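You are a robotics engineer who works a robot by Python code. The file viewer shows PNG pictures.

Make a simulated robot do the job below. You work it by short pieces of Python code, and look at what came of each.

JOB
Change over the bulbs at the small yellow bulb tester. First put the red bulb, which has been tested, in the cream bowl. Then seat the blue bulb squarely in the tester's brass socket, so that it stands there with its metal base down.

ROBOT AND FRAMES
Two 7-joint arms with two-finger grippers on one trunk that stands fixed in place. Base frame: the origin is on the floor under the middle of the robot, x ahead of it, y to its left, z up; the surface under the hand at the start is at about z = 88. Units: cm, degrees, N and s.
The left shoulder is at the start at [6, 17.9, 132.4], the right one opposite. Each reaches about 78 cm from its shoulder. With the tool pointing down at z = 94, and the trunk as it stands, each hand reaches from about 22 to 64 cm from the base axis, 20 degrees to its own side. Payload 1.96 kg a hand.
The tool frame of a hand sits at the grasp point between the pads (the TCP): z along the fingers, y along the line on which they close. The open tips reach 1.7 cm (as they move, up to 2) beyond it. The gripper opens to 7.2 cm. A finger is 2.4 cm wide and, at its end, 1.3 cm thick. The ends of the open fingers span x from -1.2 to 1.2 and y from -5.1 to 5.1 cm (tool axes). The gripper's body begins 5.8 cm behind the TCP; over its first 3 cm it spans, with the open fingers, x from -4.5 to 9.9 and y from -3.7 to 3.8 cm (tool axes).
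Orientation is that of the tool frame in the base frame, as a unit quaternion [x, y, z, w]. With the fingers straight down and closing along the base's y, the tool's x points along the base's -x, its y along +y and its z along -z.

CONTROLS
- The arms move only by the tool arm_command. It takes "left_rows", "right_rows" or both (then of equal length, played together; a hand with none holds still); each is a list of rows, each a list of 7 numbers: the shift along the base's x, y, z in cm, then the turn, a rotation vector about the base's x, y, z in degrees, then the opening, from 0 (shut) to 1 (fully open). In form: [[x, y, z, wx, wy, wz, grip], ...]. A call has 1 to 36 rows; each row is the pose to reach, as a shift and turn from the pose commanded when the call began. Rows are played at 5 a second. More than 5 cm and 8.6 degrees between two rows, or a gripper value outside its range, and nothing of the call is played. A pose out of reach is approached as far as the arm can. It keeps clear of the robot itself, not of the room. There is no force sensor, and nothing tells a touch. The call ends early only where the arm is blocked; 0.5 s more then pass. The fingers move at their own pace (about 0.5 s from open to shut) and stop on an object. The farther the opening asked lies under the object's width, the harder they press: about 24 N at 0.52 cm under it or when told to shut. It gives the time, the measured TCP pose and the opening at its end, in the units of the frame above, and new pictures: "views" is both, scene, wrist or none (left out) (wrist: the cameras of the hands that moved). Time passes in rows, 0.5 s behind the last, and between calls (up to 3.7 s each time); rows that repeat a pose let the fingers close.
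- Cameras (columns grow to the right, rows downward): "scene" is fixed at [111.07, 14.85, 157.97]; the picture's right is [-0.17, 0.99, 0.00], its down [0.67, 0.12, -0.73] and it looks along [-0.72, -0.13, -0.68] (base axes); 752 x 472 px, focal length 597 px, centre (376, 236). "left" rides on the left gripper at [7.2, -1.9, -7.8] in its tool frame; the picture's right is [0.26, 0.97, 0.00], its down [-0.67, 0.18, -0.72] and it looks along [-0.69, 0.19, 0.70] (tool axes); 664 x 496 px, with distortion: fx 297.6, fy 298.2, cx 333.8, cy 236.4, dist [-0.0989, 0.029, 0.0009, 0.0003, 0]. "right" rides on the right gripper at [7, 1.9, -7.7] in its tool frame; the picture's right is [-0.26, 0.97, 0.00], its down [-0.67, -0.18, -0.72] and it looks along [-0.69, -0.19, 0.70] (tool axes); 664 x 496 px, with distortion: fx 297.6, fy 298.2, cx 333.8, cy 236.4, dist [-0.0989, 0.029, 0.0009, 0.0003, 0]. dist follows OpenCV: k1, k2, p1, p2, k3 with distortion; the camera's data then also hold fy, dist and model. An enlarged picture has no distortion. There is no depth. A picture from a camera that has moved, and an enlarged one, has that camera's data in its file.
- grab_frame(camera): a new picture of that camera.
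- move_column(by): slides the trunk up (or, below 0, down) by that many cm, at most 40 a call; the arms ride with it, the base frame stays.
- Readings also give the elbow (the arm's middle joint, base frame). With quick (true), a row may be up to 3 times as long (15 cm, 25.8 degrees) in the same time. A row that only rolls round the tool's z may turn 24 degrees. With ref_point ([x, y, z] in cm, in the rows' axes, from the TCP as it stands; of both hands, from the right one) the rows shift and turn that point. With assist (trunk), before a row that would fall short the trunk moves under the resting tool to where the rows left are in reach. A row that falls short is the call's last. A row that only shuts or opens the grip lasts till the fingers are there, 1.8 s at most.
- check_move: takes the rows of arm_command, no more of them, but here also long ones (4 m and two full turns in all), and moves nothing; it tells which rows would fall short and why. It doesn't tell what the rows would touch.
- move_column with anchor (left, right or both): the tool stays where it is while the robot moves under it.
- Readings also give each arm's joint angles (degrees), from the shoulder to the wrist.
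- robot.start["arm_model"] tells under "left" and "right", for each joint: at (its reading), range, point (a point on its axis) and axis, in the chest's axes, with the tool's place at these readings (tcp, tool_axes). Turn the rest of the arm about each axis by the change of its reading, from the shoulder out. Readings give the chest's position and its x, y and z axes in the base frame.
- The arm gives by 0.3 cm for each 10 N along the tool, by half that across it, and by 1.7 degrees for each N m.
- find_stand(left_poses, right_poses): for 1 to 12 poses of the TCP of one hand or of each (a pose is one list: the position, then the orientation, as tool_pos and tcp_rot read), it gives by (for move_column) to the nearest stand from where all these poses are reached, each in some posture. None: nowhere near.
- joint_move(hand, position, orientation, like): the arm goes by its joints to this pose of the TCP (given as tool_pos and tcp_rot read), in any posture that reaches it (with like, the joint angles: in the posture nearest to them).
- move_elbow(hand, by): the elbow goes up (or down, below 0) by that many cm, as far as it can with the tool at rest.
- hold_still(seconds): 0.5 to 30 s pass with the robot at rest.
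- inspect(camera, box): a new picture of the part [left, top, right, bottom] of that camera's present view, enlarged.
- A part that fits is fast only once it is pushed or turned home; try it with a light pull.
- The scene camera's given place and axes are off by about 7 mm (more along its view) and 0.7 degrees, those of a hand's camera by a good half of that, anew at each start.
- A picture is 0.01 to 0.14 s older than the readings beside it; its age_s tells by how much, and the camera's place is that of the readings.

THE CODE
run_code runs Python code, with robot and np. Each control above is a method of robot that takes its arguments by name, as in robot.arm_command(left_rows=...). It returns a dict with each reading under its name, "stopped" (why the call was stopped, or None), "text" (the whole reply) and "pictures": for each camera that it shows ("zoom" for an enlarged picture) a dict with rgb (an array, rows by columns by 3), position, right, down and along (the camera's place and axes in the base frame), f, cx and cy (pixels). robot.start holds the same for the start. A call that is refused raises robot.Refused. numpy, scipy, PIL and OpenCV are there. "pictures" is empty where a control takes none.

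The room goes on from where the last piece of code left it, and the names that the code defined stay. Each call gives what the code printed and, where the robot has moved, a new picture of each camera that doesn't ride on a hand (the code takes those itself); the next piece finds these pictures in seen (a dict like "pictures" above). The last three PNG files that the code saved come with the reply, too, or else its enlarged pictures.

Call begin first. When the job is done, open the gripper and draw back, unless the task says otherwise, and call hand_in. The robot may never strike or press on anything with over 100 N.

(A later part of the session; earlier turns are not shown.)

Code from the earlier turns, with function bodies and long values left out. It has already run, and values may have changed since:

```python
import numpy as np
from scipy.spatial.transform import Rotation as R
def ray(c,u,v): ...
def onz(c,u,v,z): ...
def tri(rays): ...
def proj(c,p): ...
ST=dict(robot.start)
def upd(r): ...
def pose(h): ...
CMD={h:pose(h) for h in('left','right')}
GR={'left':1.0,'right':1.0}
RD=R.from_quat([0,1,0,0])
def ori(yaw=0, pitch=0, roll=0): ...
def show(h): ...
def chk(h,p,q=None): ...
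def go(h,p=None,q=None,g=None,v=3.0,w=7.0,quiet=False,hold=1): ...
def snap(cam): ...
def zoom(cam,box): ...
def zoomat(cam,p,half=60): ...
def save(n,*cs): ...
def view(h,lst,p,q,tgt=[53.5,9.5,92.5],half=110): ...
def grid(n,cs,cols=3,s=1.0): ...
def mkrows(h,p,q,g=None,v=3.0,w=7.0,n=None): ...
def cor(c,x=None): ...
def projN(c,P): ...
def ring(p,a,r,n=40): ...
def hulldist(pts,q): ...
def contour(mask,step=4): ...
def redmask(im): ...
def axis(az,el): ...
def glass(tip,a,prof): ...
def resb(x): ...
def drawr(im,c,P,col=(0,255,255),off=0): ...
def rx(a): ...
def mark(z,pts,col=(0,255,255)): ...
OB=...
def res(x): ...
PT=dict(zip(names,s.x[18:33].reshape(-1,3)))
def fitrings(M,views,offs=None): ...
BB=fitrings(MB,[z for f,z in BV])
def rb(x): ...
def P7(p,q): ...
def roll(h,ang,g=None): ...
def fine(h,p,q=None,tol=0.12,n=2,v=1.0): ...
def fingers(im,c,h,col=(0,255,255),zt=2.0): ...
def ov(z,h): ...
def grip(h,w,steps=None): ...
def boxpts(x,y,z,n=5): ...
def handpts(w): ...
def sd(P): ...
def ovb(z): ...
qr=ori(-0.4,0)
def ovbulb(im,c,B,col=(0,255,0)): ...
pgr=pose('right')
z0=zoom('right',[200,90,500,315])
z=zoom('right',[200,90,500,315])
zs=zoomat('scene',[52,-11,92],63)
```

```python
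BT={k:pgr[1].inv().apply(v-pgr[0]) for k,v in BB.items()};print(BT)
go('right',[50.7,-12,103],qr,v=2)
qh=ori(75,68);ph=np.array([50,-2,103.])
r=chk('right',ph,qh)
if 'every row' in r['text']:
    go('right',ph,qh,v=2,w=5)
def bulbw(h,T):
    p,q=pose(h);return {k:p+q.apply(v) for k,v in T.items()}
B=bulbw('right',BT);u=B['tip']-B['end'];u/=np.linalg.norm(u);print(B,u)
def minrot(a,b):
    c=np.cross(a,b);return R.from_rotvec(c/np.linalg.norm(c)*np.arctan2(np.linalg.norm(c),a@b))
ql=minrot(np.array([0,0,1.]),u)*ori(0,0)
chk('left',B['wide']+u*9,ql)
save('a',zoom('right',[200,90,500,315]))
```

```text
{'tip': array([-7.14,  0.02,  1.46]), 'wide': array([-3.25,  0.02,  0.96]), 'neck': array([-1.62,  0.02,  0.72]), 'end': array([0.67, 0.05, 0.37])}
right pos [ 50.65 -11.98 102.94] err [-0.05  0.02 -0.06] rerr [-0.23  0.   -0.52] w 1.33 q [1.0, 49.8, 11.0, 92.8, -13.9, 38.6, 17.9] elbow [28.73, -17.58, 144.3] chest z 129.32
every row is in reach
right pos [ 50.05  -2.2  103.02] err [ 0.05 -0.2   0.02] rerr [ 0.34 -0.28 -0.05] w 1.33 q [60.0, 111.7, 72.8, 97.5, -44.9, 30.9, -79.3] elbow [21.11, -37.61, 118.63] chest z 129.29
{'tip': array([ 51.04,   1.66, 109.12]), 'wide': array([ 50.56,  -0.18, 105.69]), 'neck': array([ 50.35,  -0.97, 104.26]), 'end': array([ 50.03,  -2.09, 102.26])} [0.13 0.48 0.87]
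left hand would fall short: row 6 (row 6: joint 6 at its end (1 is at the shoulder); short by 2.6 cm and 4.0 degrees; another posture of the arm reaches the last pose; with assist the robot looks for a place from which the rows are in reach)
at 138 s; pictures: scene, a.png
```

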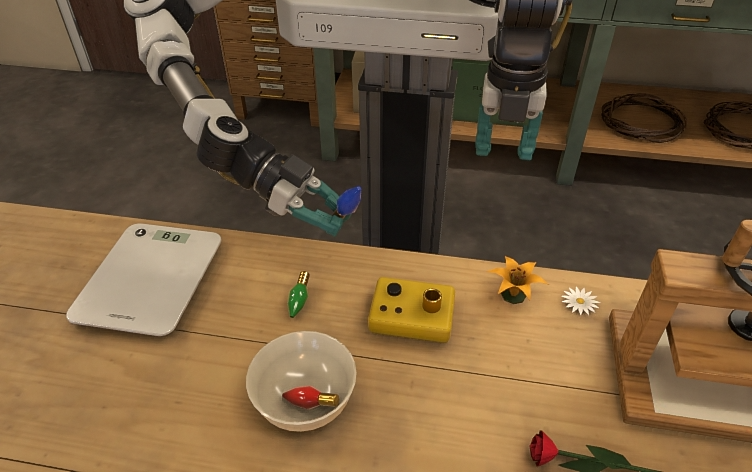

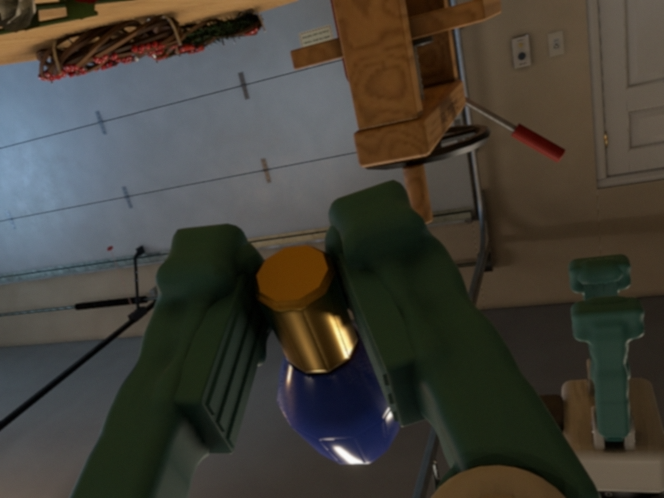

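```python
for yaw,pit in [(90,80),(100,78),(90,88),(105,70),(80,95)]:
    qh=ori(yaw,pit);ph=np.array([48.5,-1,103.5])
    print(yaw,pit);chk('right',ph,qh)
    B={k:ph+qh.apply(v) for k,v in BT.items()};u=B['tip']-B['end'];u/=np.linalg.norm(u)
    ql=minrot(np.array([0,0,1.]),u)*ori(0,0);chk('left',B['wide']+u*8,ql)
```

```text
90 80
every row is in reach
every row is in reach
100 78
right hand would fall short: row 4 (row 4: joint 6 at its end (1 is at the shoulder); short by 0.4 cm and 5.0 degrees; another posture of the arm reaches the last pose; with assist the robot looks for a place from which the rows are in reach)
every row is in reach
90 88
every row is in reach
every row is in reach
105 70
right hand would fall short: row 5 (row 5: joint 6 at its end (1 is at the shoulder); short by 0.4 cm and 5.0 degrees; another posture of the arm reaches the last pose; with assist the robot looks for a place from which the rows are in reach)
every row is in reach
80 95
every row is in reach
every row is in reach
at 138 s; pictures: scene
```

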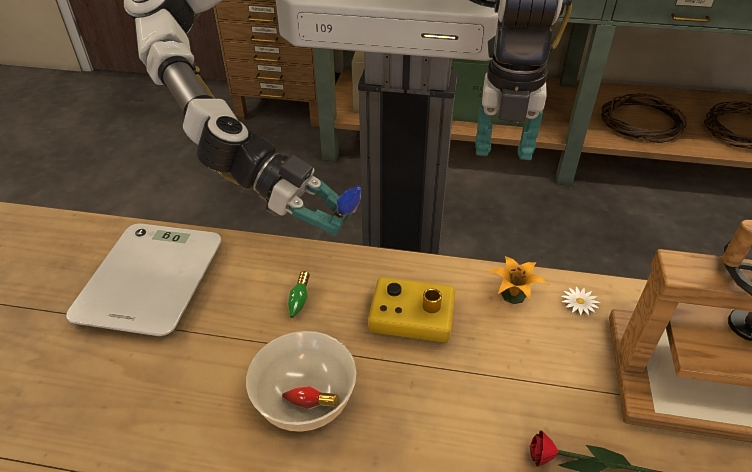

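```python
qh=ori(88,84);ph=np.array([48.5,-1,104.])
r=chk('right',ph,qh);assert 'every row' in r['text']
go('right',ph,qh,v=1.5,w=4,hold=2)
B=bulbw('right',BT);u=B['tip']-B['end'];u/=np.linalg.norm(u);print(B,u)
ql=minrot(np.array([0,0,1.]),u)*ori(0,0)
r=chk('left',B['wide']+u*9,ql);assert 'every row' in r['text']
go('left',B['wide']+u*9+[0,5,1],ql,g=4.8/7.2)
go('left',B['wide']+u*7,ql,v=2,hold=2)
B=bulbw('right',BT)
zl=zoomat('left',B['wide'],90);zs=zoomat('scene',B['wide']+[0,0,1],63);zr=zoom('right',[200,140,500,365])
grid('a',[zl,zs,zr],2)
grid('b',[ovbulb(k['rgb'].copy(),cor(k),B) for k in(zl,zs,zr)],2)
```

```text
every row is in reach
right pos [ 48.48  -0.84 104.08] err [-0.02  0.16  0.08] rerr [-0.2  -0.1  -0.06] w 1.33 q [57.1, 123.9, 80.2, 85.6, -33.5, 52.6, -98.8] elbow [20.82, -34.59, 113.67] chest z 129.27
{'tip': array([ 48.52,   1.38, 111.02]), 'wide': array([ 48.5 ,   0.46, 107.21]), 'neck': array([ 48.49,   0.05, 105.62]), 'end': array([ 48.44,  -0.54, 103.38])} [0.01 0.24 0.97]
every row is in reach
left pos [ 48.59   7.54 117.15] err [-0.   -0.12  0.21] rerr [0.1  0.2  0.09] w 4.83 q [1.3, 28.4, 11.0, 99.1, 11.3, 51.9, 1.4] elbow [21.72, 17.65, 151.5] chest z 129.27
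left pos [ 48.33   2.16 113.91] err [-0.24 -0.01 -0.09] rerr [0.1  0.09 0.1 ] w 4.83 q [-5.4, 33.9, 11.7, 97.5, 10.1, 46.4, 8.1] elbow [23.63, 15.69, 149.86] chest z 129.27
at 143 s; pictures: scene, a.png, b.png
```

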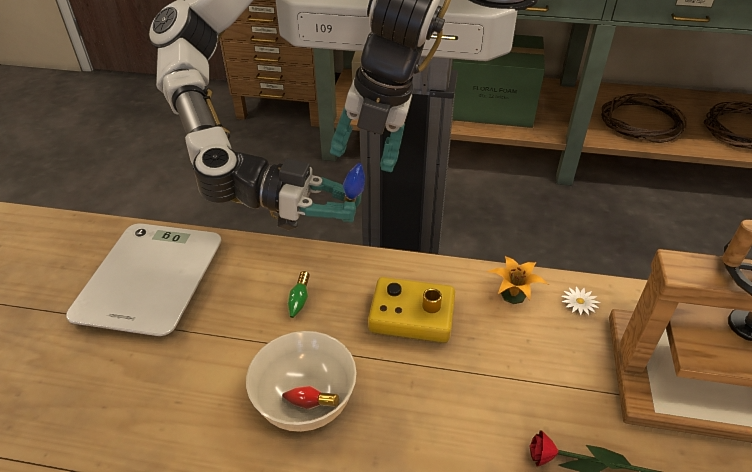

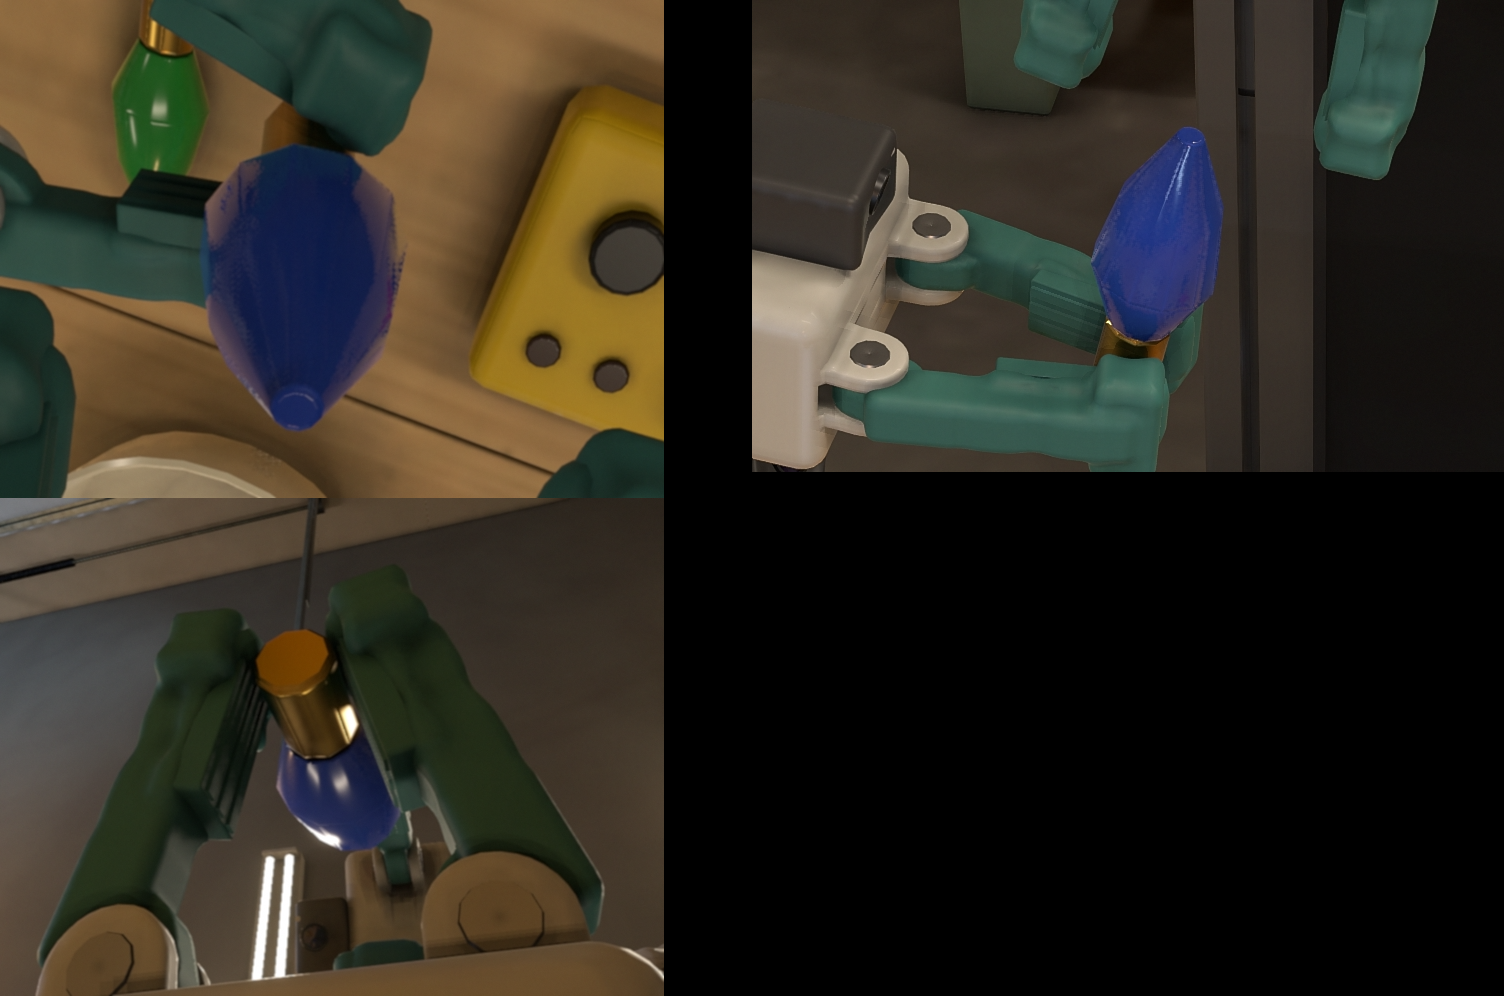

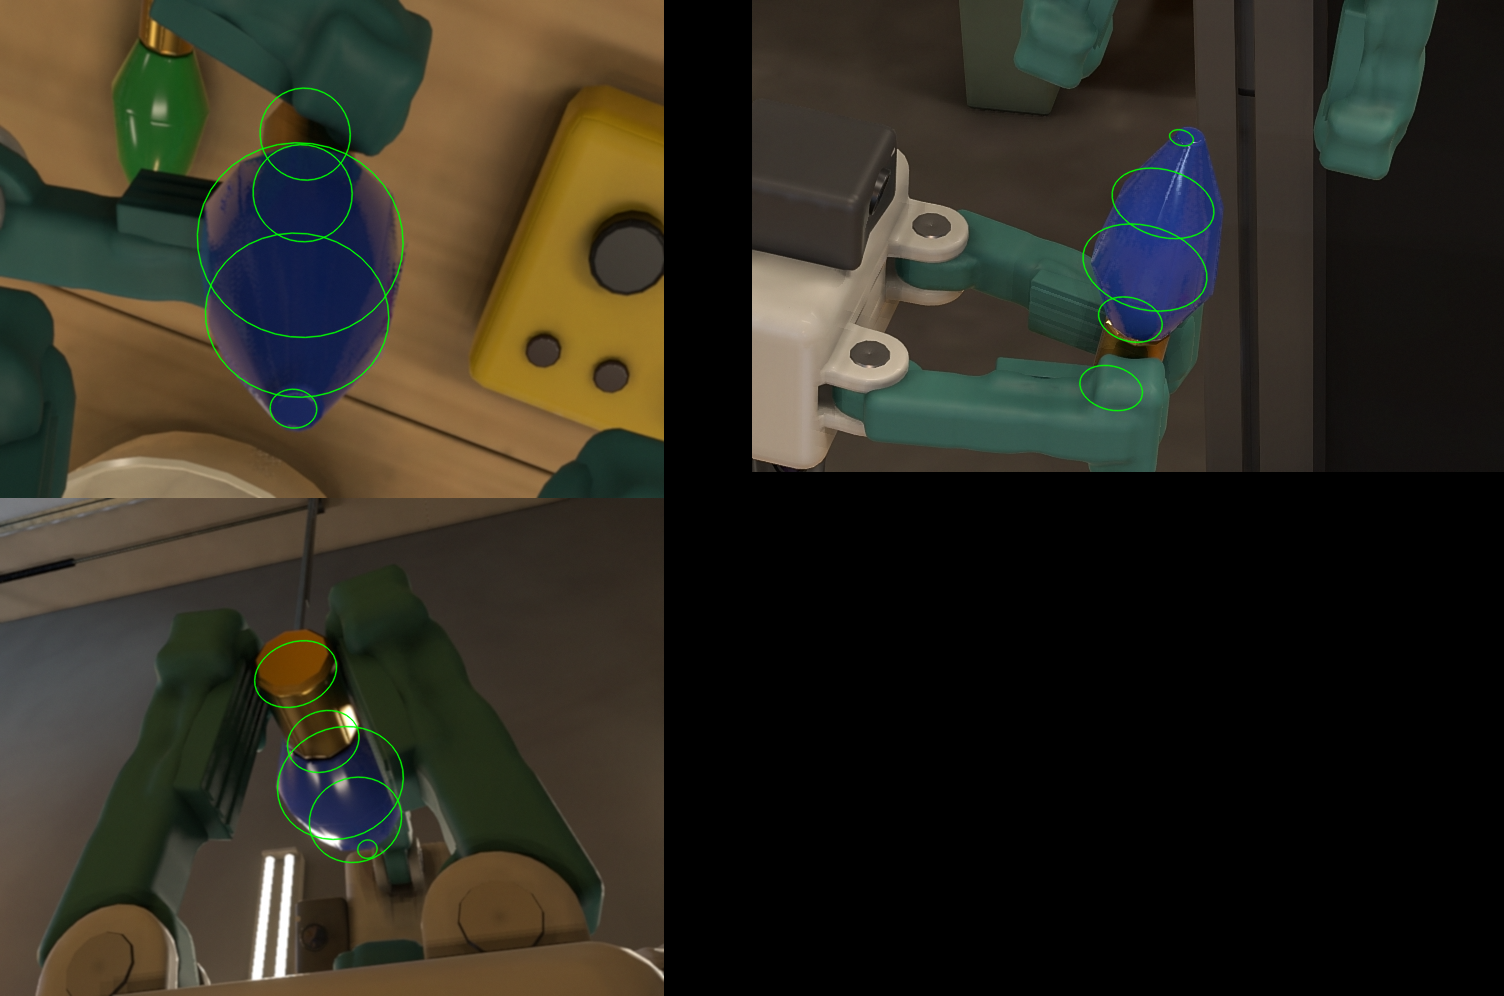

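```python
tgt=B['wide']+u*0.65+[0,0.1,0]
go('left',tgt+u*3,ql,g=4.1/7.2,v=1.2,hold=2)
r=chk('left',tgt,ql)
go('left',tgt+u*0.8,ql,v=0.7,hold=2)
go('left',tgt,ql,v=0.4,hold=2)
show('right')
B=bulbw('right',BT)
zl=zoomat('left',B['wide'],120);zs=zoomat('scene',B['wide'],63);zr=zoom('right',[200,140,500,365])
grid('a',[zl,zs,zr],2)
p,q=pose('left');print({k:q.inv().apply(v-p) for k,v in B.items()})
```

```text
left pos [ 48.38   1.28 110.55] err [-0.04  0.   -0.15] rerr [-0.25 -0.24  0.26] w 4.13 q [-6.4, 38.4, 11.7, 97.0, 10.1, 41.9, 8.0] elbow [25.44, 15.09, 148.17] chest z 129.27
every row is in reach
left pos [ 48.58   0.57 108.69] err [ 0.19 -0.17  0.12] rerr [-0.14 -0.09 -0.45] w 4.13 q [-7.2, 41.5, 11.6, 96.0, 9.8, 40.0, 7.8] elbow [26.05, 14.67, 147.55] chest z 129.27
left pos [ 48.28   0.7  107.84] err [-0.1   0.15  0.04] rerr [ 0.33 -0.04  0.  ] w 4.13 q [-7.8, 42.5, 11.1, 96.2, 9.5, 38.9, 8.6] elbow [26.38, 14.48, 146.98] chest z 129.27
right pos [ 48.37  -1.04 104.04] err [-0.13 -0.04  0.04] rerr [-0.37 -0.17 -0.34] w 1.33 q [57.3, 123.9, 80.1, 85.9, -33.6, 52.4, -98.7] elbow [21.04, -34.74, 113.62] chest z 129.27
{'tip': array([-0.1 , -0.26, -3.16]), 'wide': array([-0.12, -0.25,  0.76]), 'neck': array([-0.12, -0.28,  2.4 ]), 'end': array([-0.1 , -0.33,  4.72])}
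at 146 s; pictures: scene, a.png
```

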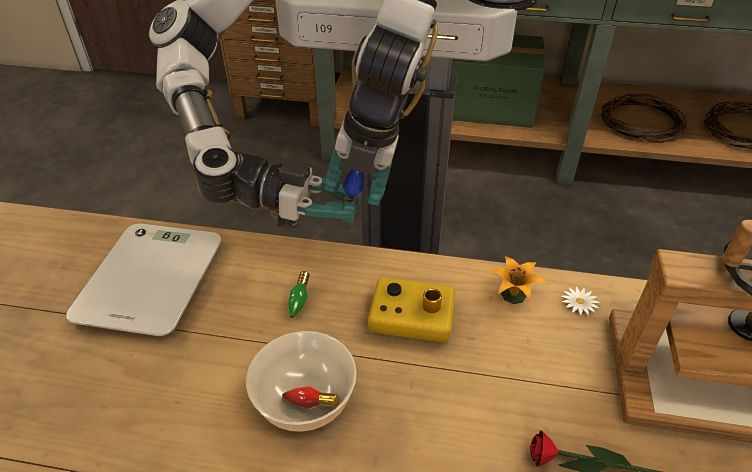

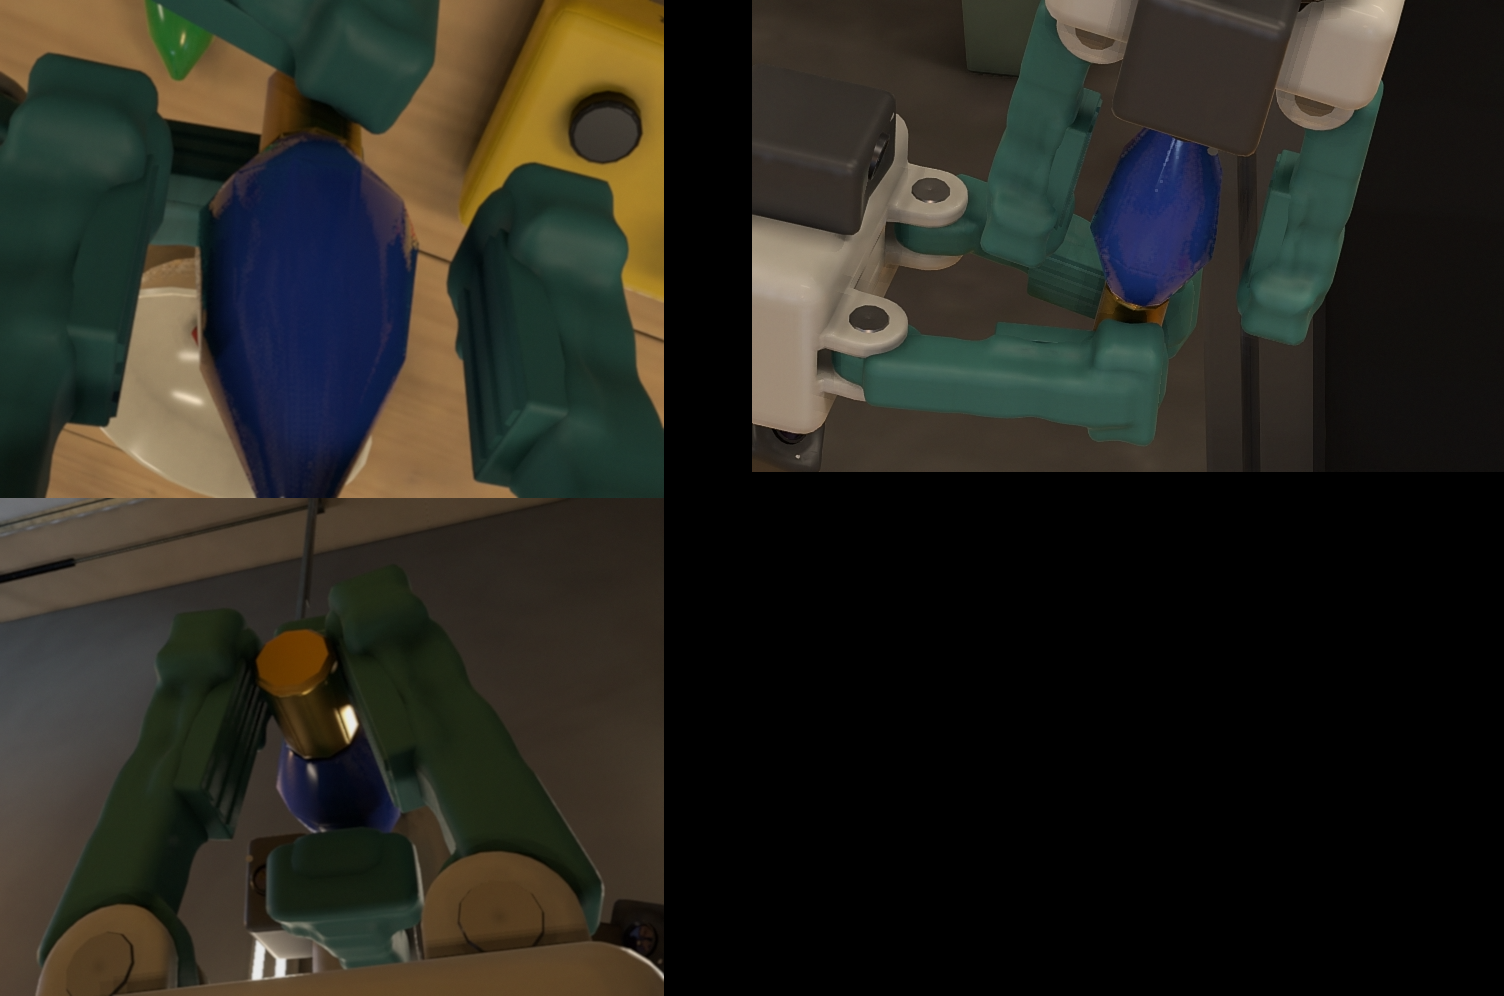

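```python
def ringpos(z,a,b,r):
    c=cor(z);(o,d1),(o,d2)=ray(c,*a),ray(c,*b);d=(d1+d2)/np.linalg.norm(d1+d2)
    return o+d*r/(np.linalg.norm(d1-d2)/2)
def intool(z,P):
    # camera pose in the tool frame, free of reading noise
    c=cor(z);h=z['cam'];M=np.array([c['right'],c['down'],c['along']]).T
    return CT[h][0]+CT[h][1]@(M.T@(P-c['position']))
CT={}
for h in('left','right'):
    vs=[z for z,ob in OB if z['cam']==h and 'tcp' in z]
    ps=[z['tcp'][1].inv().apply(cor(z)['position']-z['tcp'][0]) for z in vs]
    Ms=[z['tcp'][1].inv()*R.from_matrix(np.array([cor(z)['right'],cor(z)['down'],cor(z)['along']]).T) for z in vs]
    CT[h]=(np.mean(ps,0),R.concatenate(Ms).mean().as_matrix());print(h,CT[h][0],np.std(ps,0))
print(intool(zl,ringpos(zl,(206,205),(418,246),1.46)))
def toolcam(z):
    d=dict(z);h=z['cam'];d['position']=CT[h][0];d['right'],d['down'],d['along']=CT[h][1].T;return d
im=zl['rgb'].copy();T0={'tip':np.array([0,0,-3.3]),'end':np.array([0,0,4.6])}
save('a',ovbulb(im,toolcam(zl),T0))
```

```text
left [ 6.88 -1.51 -7.25] [0.06 0.07 0.07]
right [ 8.05  1.98 -8.27] [0.08 0.08 0.06]
[-0.04 -0.08  1.16]
at 146 s; pictures: a.png
```

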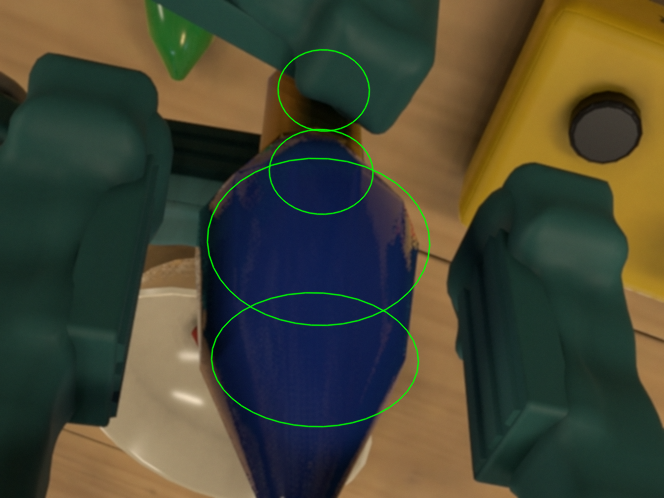

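```python
rows=[list(-u*0.25)+[0,0,0,GR['left']]]*3
upd(robot.arm_command(left_rows=rows));CMD['left']=pose('left');show('left')
grip('left',2.42,[3.5,3.05,2.7])
zl=zoom('left',[200,90,460,285]);zs=zoomat('scene',B['wide'],63)
save('a',zl,zs)
```

```text
left pos [ 48.28   0.62 107.57] err [0. 0. 0.] rerr [0. 0. 0.] w 4.13 q [-7.9, 42.9, 11.1, 96.1, 9.5, 38.6, 8.6] elbow [26.55, 14.07, 146.93] chest z 129.27
left pos [ 48.3    0.65 107.58] err [0.02 0.03 0.01] rerr [-0.23  0.23 -0.03] w 2.5 q [-7.7, 43.0, 11.2, 95.9, 9.6, 38.9, 8.5] elbow [26.26, 14.24, 146.99] chest z 129.27
at 149 s; pictures: scene, a.png
```

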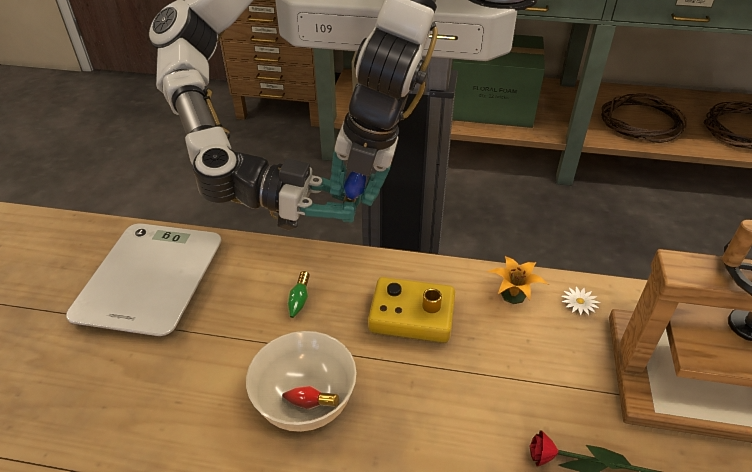

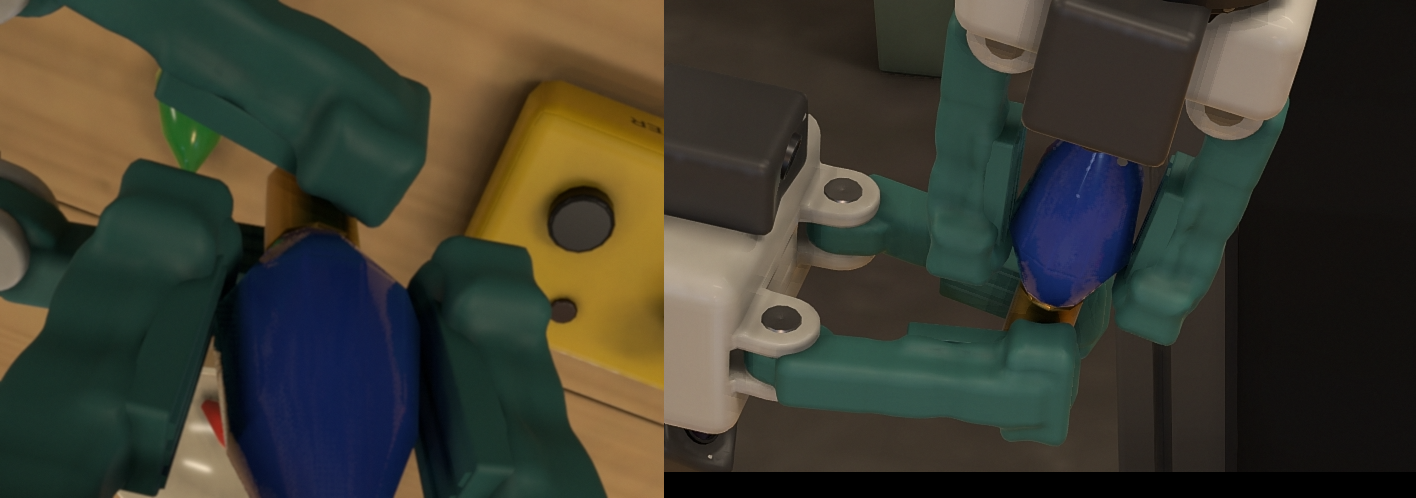

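```python
grip('left',2.05)
zl=zoom('left',[200,90,460,285]);zs=zoomat('scene',B['wide'],63)
save('a',zl,zs)
```

```text
left pos [ 48.3    0.65 107.59] err [0.02 0.03 0.02] rerr [-0.11  0.34 -0.04] w 2.5 q [-7.8, 43.0, 11.2, 95.8, 9.6, 39.0, 8.5] elbow [26.26, 14.24, 146.99] chest z 129.27
at 150 s; pictures: scene, a.png
```

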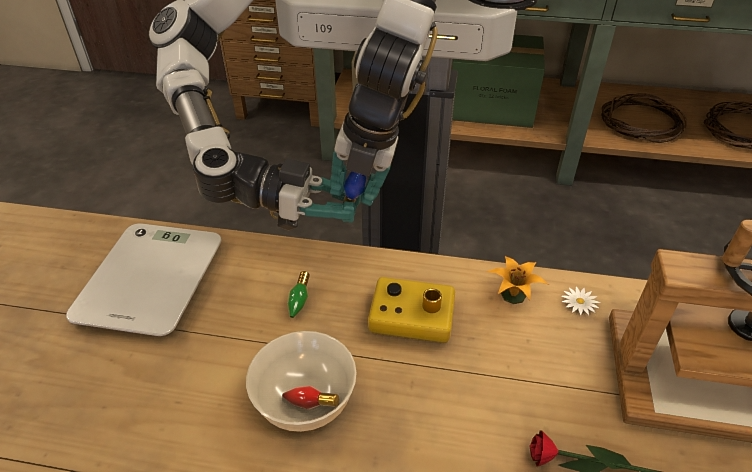

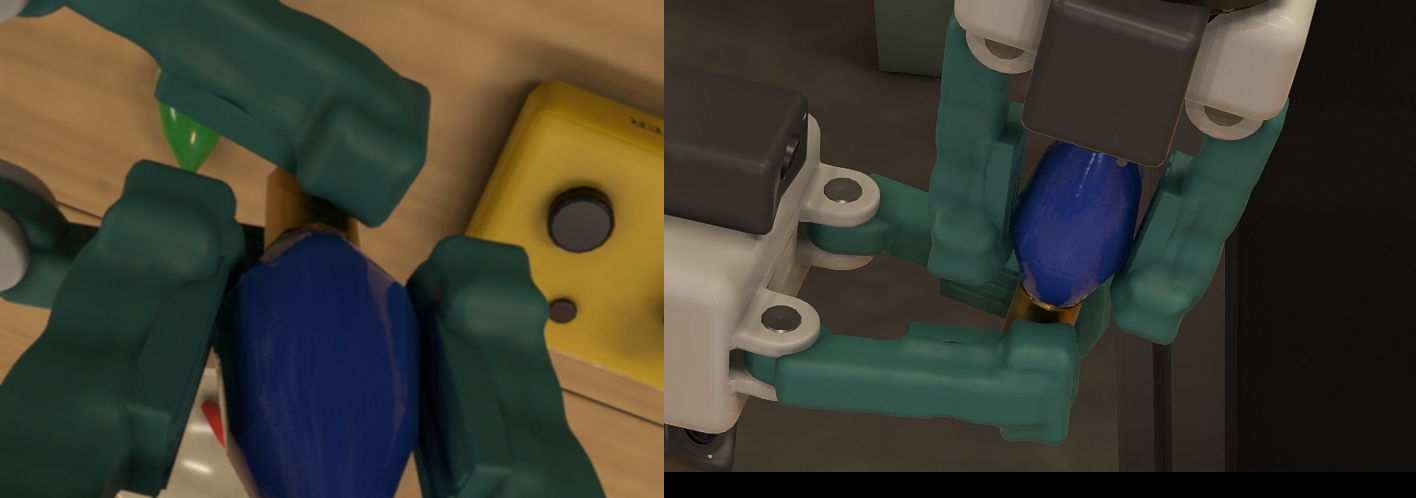

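```python
grip('right',3.6,[1.5,2.2,3.0])
zl1=zoom('left',[200,90,460,285])
p,q=pose('right')
go('right',p+q.apply([0.5,0,-5]),q,v=1.2,hold=2)
zl2=zoom('left',[200,90,460,285]);zs=zoomat('scene',B['wide'],63);zr=zoomat('right',B['neck'],110)
show('left')
grid('a',[zl1,zl2,zs,zr],2)
```

```text
right pos [ 48.42  -0.82 104.09] err [-0.08  0.18  0.09] rerr [ 0.04 -0.1   0.06] w 3.61 q [57.0, 124.0, 80.2, 85.7, -33.4, 52.6, -98.8] elbow [20.78, -34.42, 113.58] chest z 129.27
right pos [ 48.4   -5.82 103.97] err [ 0.15  0.02 -0.14] rerr [-0.06 -0.06 -0.06] w 3.61 q [57.7, 108.3, 67.1, 84.0, -7.7, 54.9, -114.9] elbow [22.23, -37.52, 119.81] chest z 129.33
left pos [ 48.31   0.63 107.6 ] err [0.03 0.01 0.03] rerr [-0.11  0.34 -0.04] w 2.5 q [-7.8, 42.9, 11.2, 95.8, 9.6, 39.1, 8.5] elbow [26.26, 14.24, 146.99] chest z 129.33
at 154 s; pictures: scene, a.png
```

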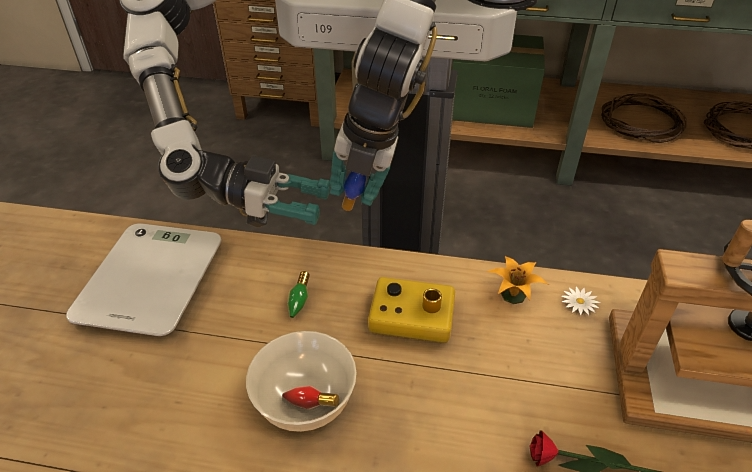

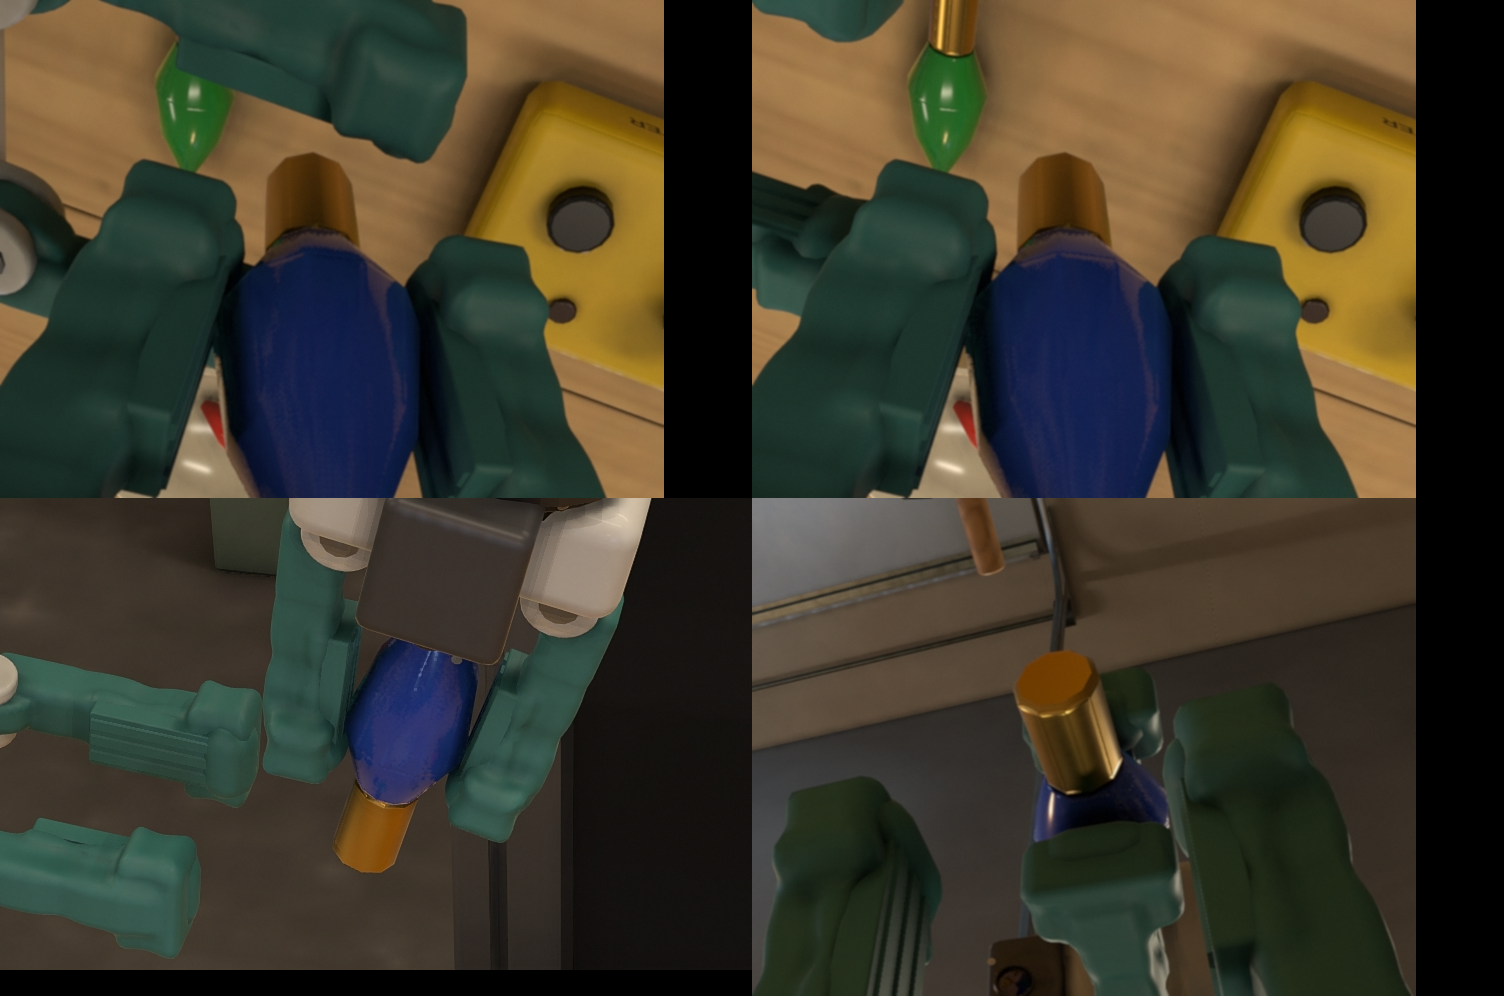

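```python
go('right',[48,-12,106],ori(85,60),g=1.0)
q0=ori(0,0)
go('left',[52,9,107],q0,v=2,w=4)
go('left',[54.49,12.79,102],q0,v=1.5)
r=chk('right',[52,-4,104],ori(88,16));assert 'every row' in r['text']
go('right',[52,-4,104],ori(88,16))
r=chk('right',[54,1,100],ori(88,16));assert 'every row' in r['text']
go('right',[54,1,100],ori(88,16))
go('left',[54.49,12.79,99.6],q0,v=1,hold=2)
def three():
    return zoom('left',[200,60,460,255]),zoomat('right',PT['sock']+[0,0,2],60),zoomat('scene',PT['sock']+[0,0,2],63)
T3=three();grid('a',T3,2)
```

```text
right pos [ 47.77 -12.15 105.9 ] err [-0.23 -0.15 -0.1 ] rerr [-0.05  0.    0.13] w 7.21 q [62.5, 84.6, 62.1, 97.4, -13.3, 45.0, -101.4] elbow [21.09, -40.26, 130.43] chest z 129.33
left pos [ 52.11   9.01 107.  ] err [0.11 0.01 0.  ] rerr [ 0.   -0.11  0.  ] w 2.5 q [-10.2, 46.3, 0.6, 88.2, -0.6, 45.2, 11.0] elbow [27.29, 14.04, 145.52] chest z 129.33
left pos [ 54.49  12.8  101.92] err [ 0.    0.01 -0.08] rerr [ 0.   -0.11  0.  ] w 2.5 q [-5.4, 56.4, 0.6, 80.5, -0.6, 42.9, 6.2] elbow [30.24, 15.47, 141.46] chest z 129.3
every row is in reach
right pos [ 52.08  -3.92 104.12] err [0.08 0.08 0.12] rerr [-0.14 -0.13  0.02] w 7.21 q [16.6, 59.0, 38.4, 87.7, -26.2, 40.4, -63.0] elbow [30.1, -22.62, 140.84] chest z 129.29
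every row is in reach
right pos [ 54.09   0.92 100.01] err [ 0.09 -0.08  0.01] rerr [-0.16 -0.3   0.08] w 7.21 q [6.6, 69.2, 35.7, 74.5, -27.4, 40.8, -60.4] elbow [32.18, -19.01, 136.31] chest z 129.25
left pos [54.46 12.82 99.49] err [-0.03  0.03 -0.11] rerr [ 0.   -0.11  0.  ] w 2.5 q [-5.6, 60.1, 0.5, 78.6, -0.6, 40.9, 6.3] elbow [30.83, 15.18, 139.52] chest z 129.25
at 163 s; pictures: scene, a.png
```

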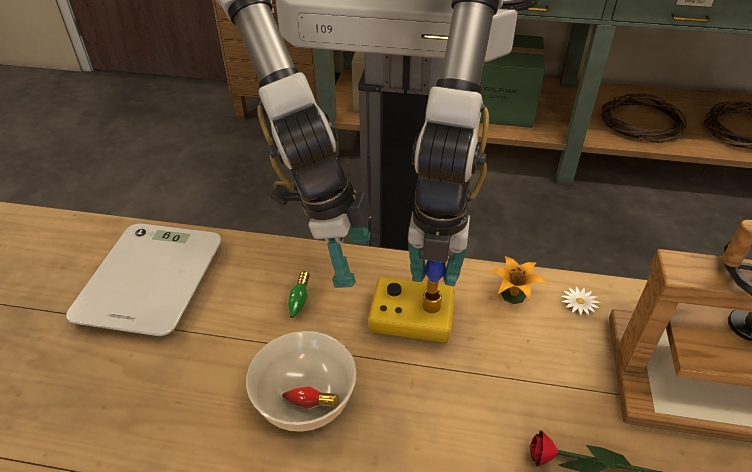

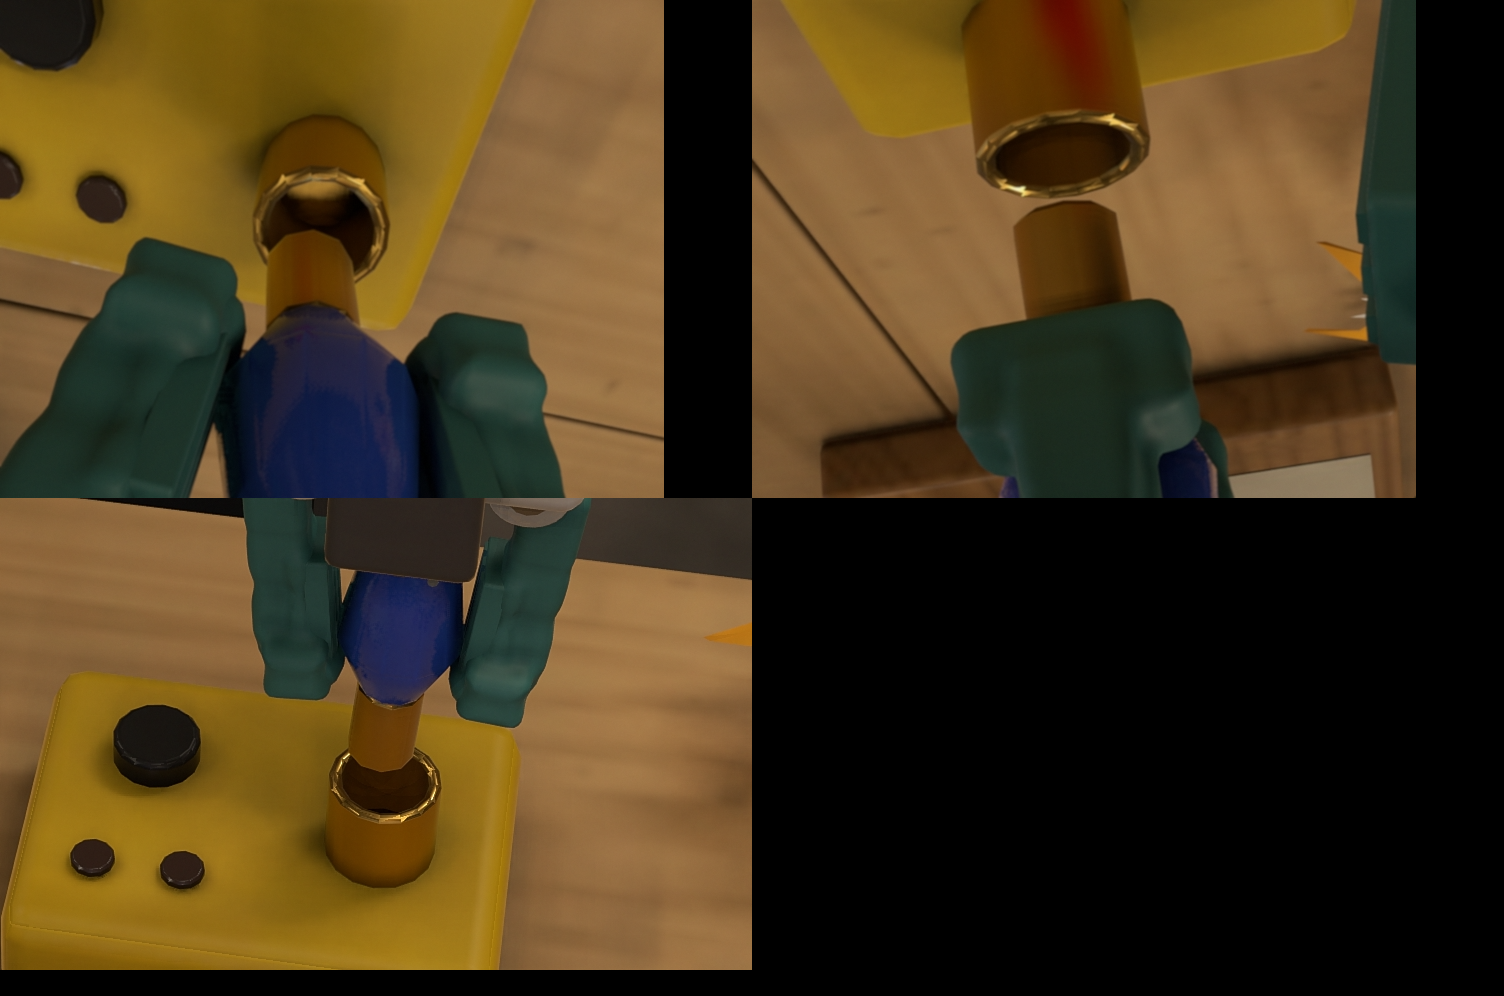

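```python
def axisfit(views,socks,lines):
    pl=[]
    for z,sk,(a,b) in zip(views,socks,lines):
        c=cor(z);off=np.array(sk)-proj(c,PT['sock'])
        (o,d1),(o,d2)=ray(c,*(np.array(a)-off)),ray(c,*(np.array(b)-off));n=np.cross(d1,d2);n/=np.linalg.norm(n);pl.append((o,n))
        print(z['cam'],'off',off,'n',n,'dist at rim+1',(PT['sock']+[0,0,1.2]-o)@n,'tilt',np.degrees(n[2]))
    A=np.array([n[:2] for o,n in pl]);out=[]
    for z_ in(95,97):
        out.append(np.linalg.lstsq(A,[o@n-n[2]*z_ for o,n in pl],rcond=None)[0])
    print('offset at z95',out[0]-PT['sock'][:2],'tilt deg',np.degrees((out[1]-out[0])/2))
axisfit(T3,[(321,226),(311,153),(385,287)],[((309.5,251),(312,322)),((313,220),(326.5,308)),((389.5,198),(381.5,254))])
p,q=pose('left')
ims=[]
for z,sk in zip(T3,[(321,226),(311,153),(385,287)]):
    im=z['rgb'].copy();c=cor(z);off=np.array(sk)-proj(c,PT['sock'])
    for zz,r_ in[(95.0,.76),(97.25,.76),(98.95,1.46),(93.82,1.03),(93.82,1.3),(91.5,1.3)]: drawr(im,c,ring(np.r_[PT['sock'][:2],zz],np.array([0,0,1.]),r_),(0,255,0),off)
    ims.append(im)
grid('a',ims,2)
```

```text
left off [-6.08 -4.24] n [ 0.27 -0.96  0.04] dist at rim+1 -0.19071641896543384 tilt 2.389716928443859
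right off [-1.25  8.39] n [ 0.99 -0.12  0.01] dist at rim+1 -0.10844036645747646 tilt 0.6175790716821467
scene off [0.22 5.41] n [-0.   -1.    0.04] dist at rim+1 -0.15161549689565623 tilt 2.1410245620480257
offset at z95 [ 0.09 -0.16] tilt deg [-0.37  2.25]
at 163 s; pictures: a.png
```

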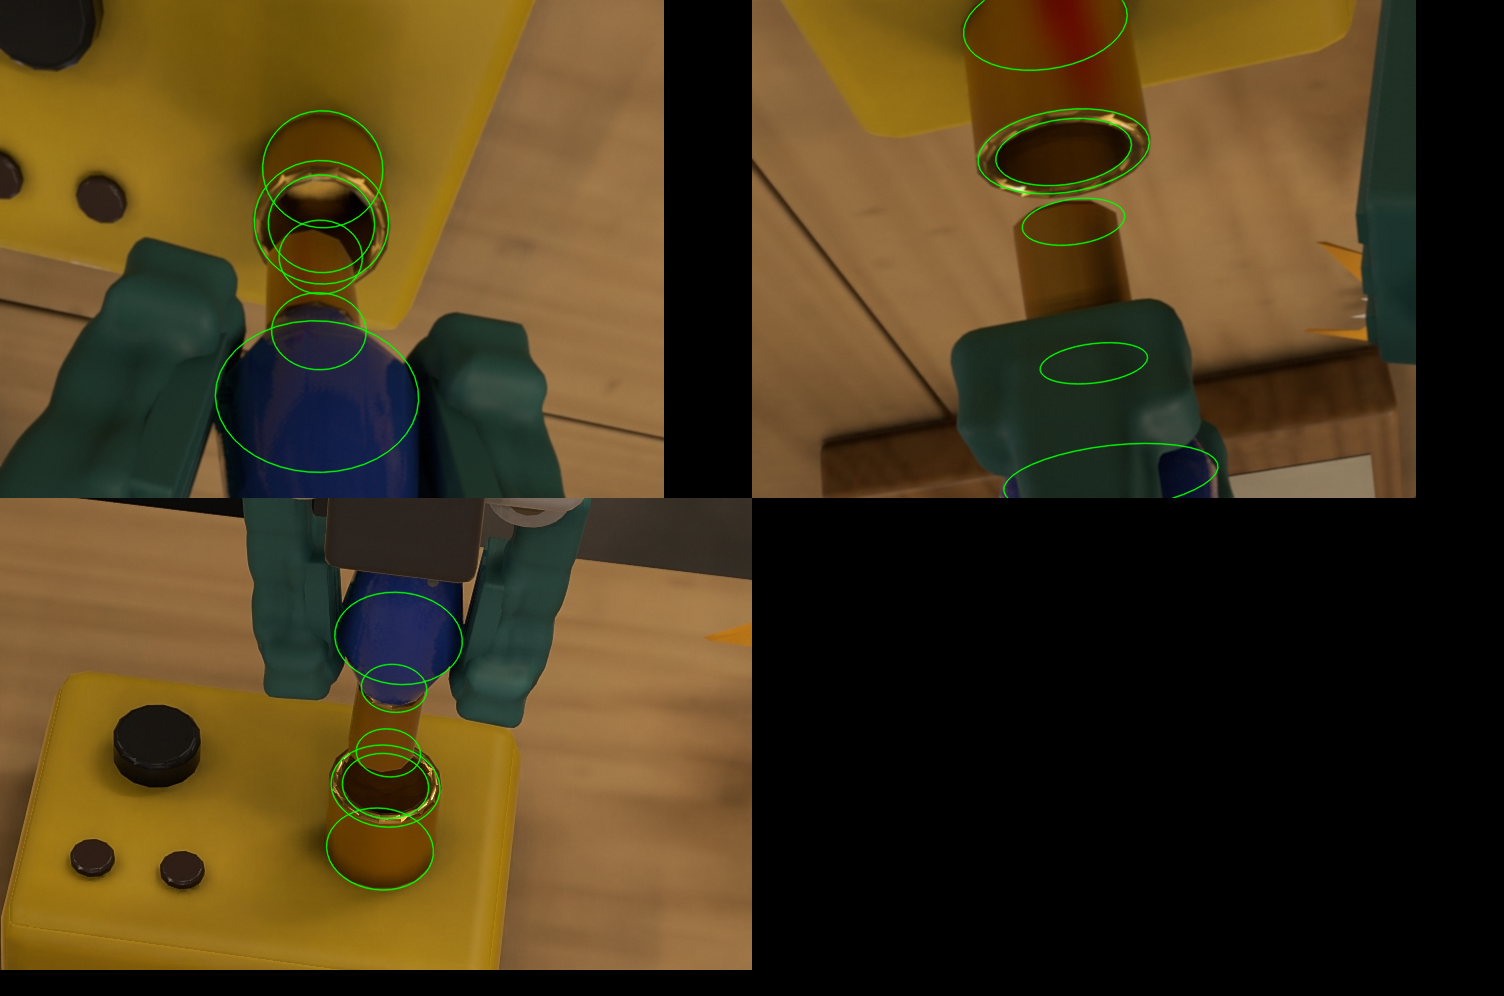

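```python
def rel(h,d,w=(0,0,0),n=3,hold=2):
    rows=[list(np.array(d,float)*k/n)+list(np.array(w,float)*k/n)+[GR[h]] for k in range(1,n+1)]
    r=upd(robot.arm_command(**{h+'_rows':rows+[rows[-1]]*hold}));CMD[h]=pose(h);p,q=pose(h)
    print(h,p,(q*RD.inv()).as_rotvec(degrees=True),ST[h+'_width'],'chest',ST['chest position'][2]);return r
rel('left',[-0.08,0,-1.0],[2.1,0,0])
T3=three();grid('a',T3,2)
```

```text
left [54.4  12.92 98.4 ] [ 1.83 -0.11  0.  ] 2.5 chest 129.25
at 164 s; pictures: scene, a.png
```

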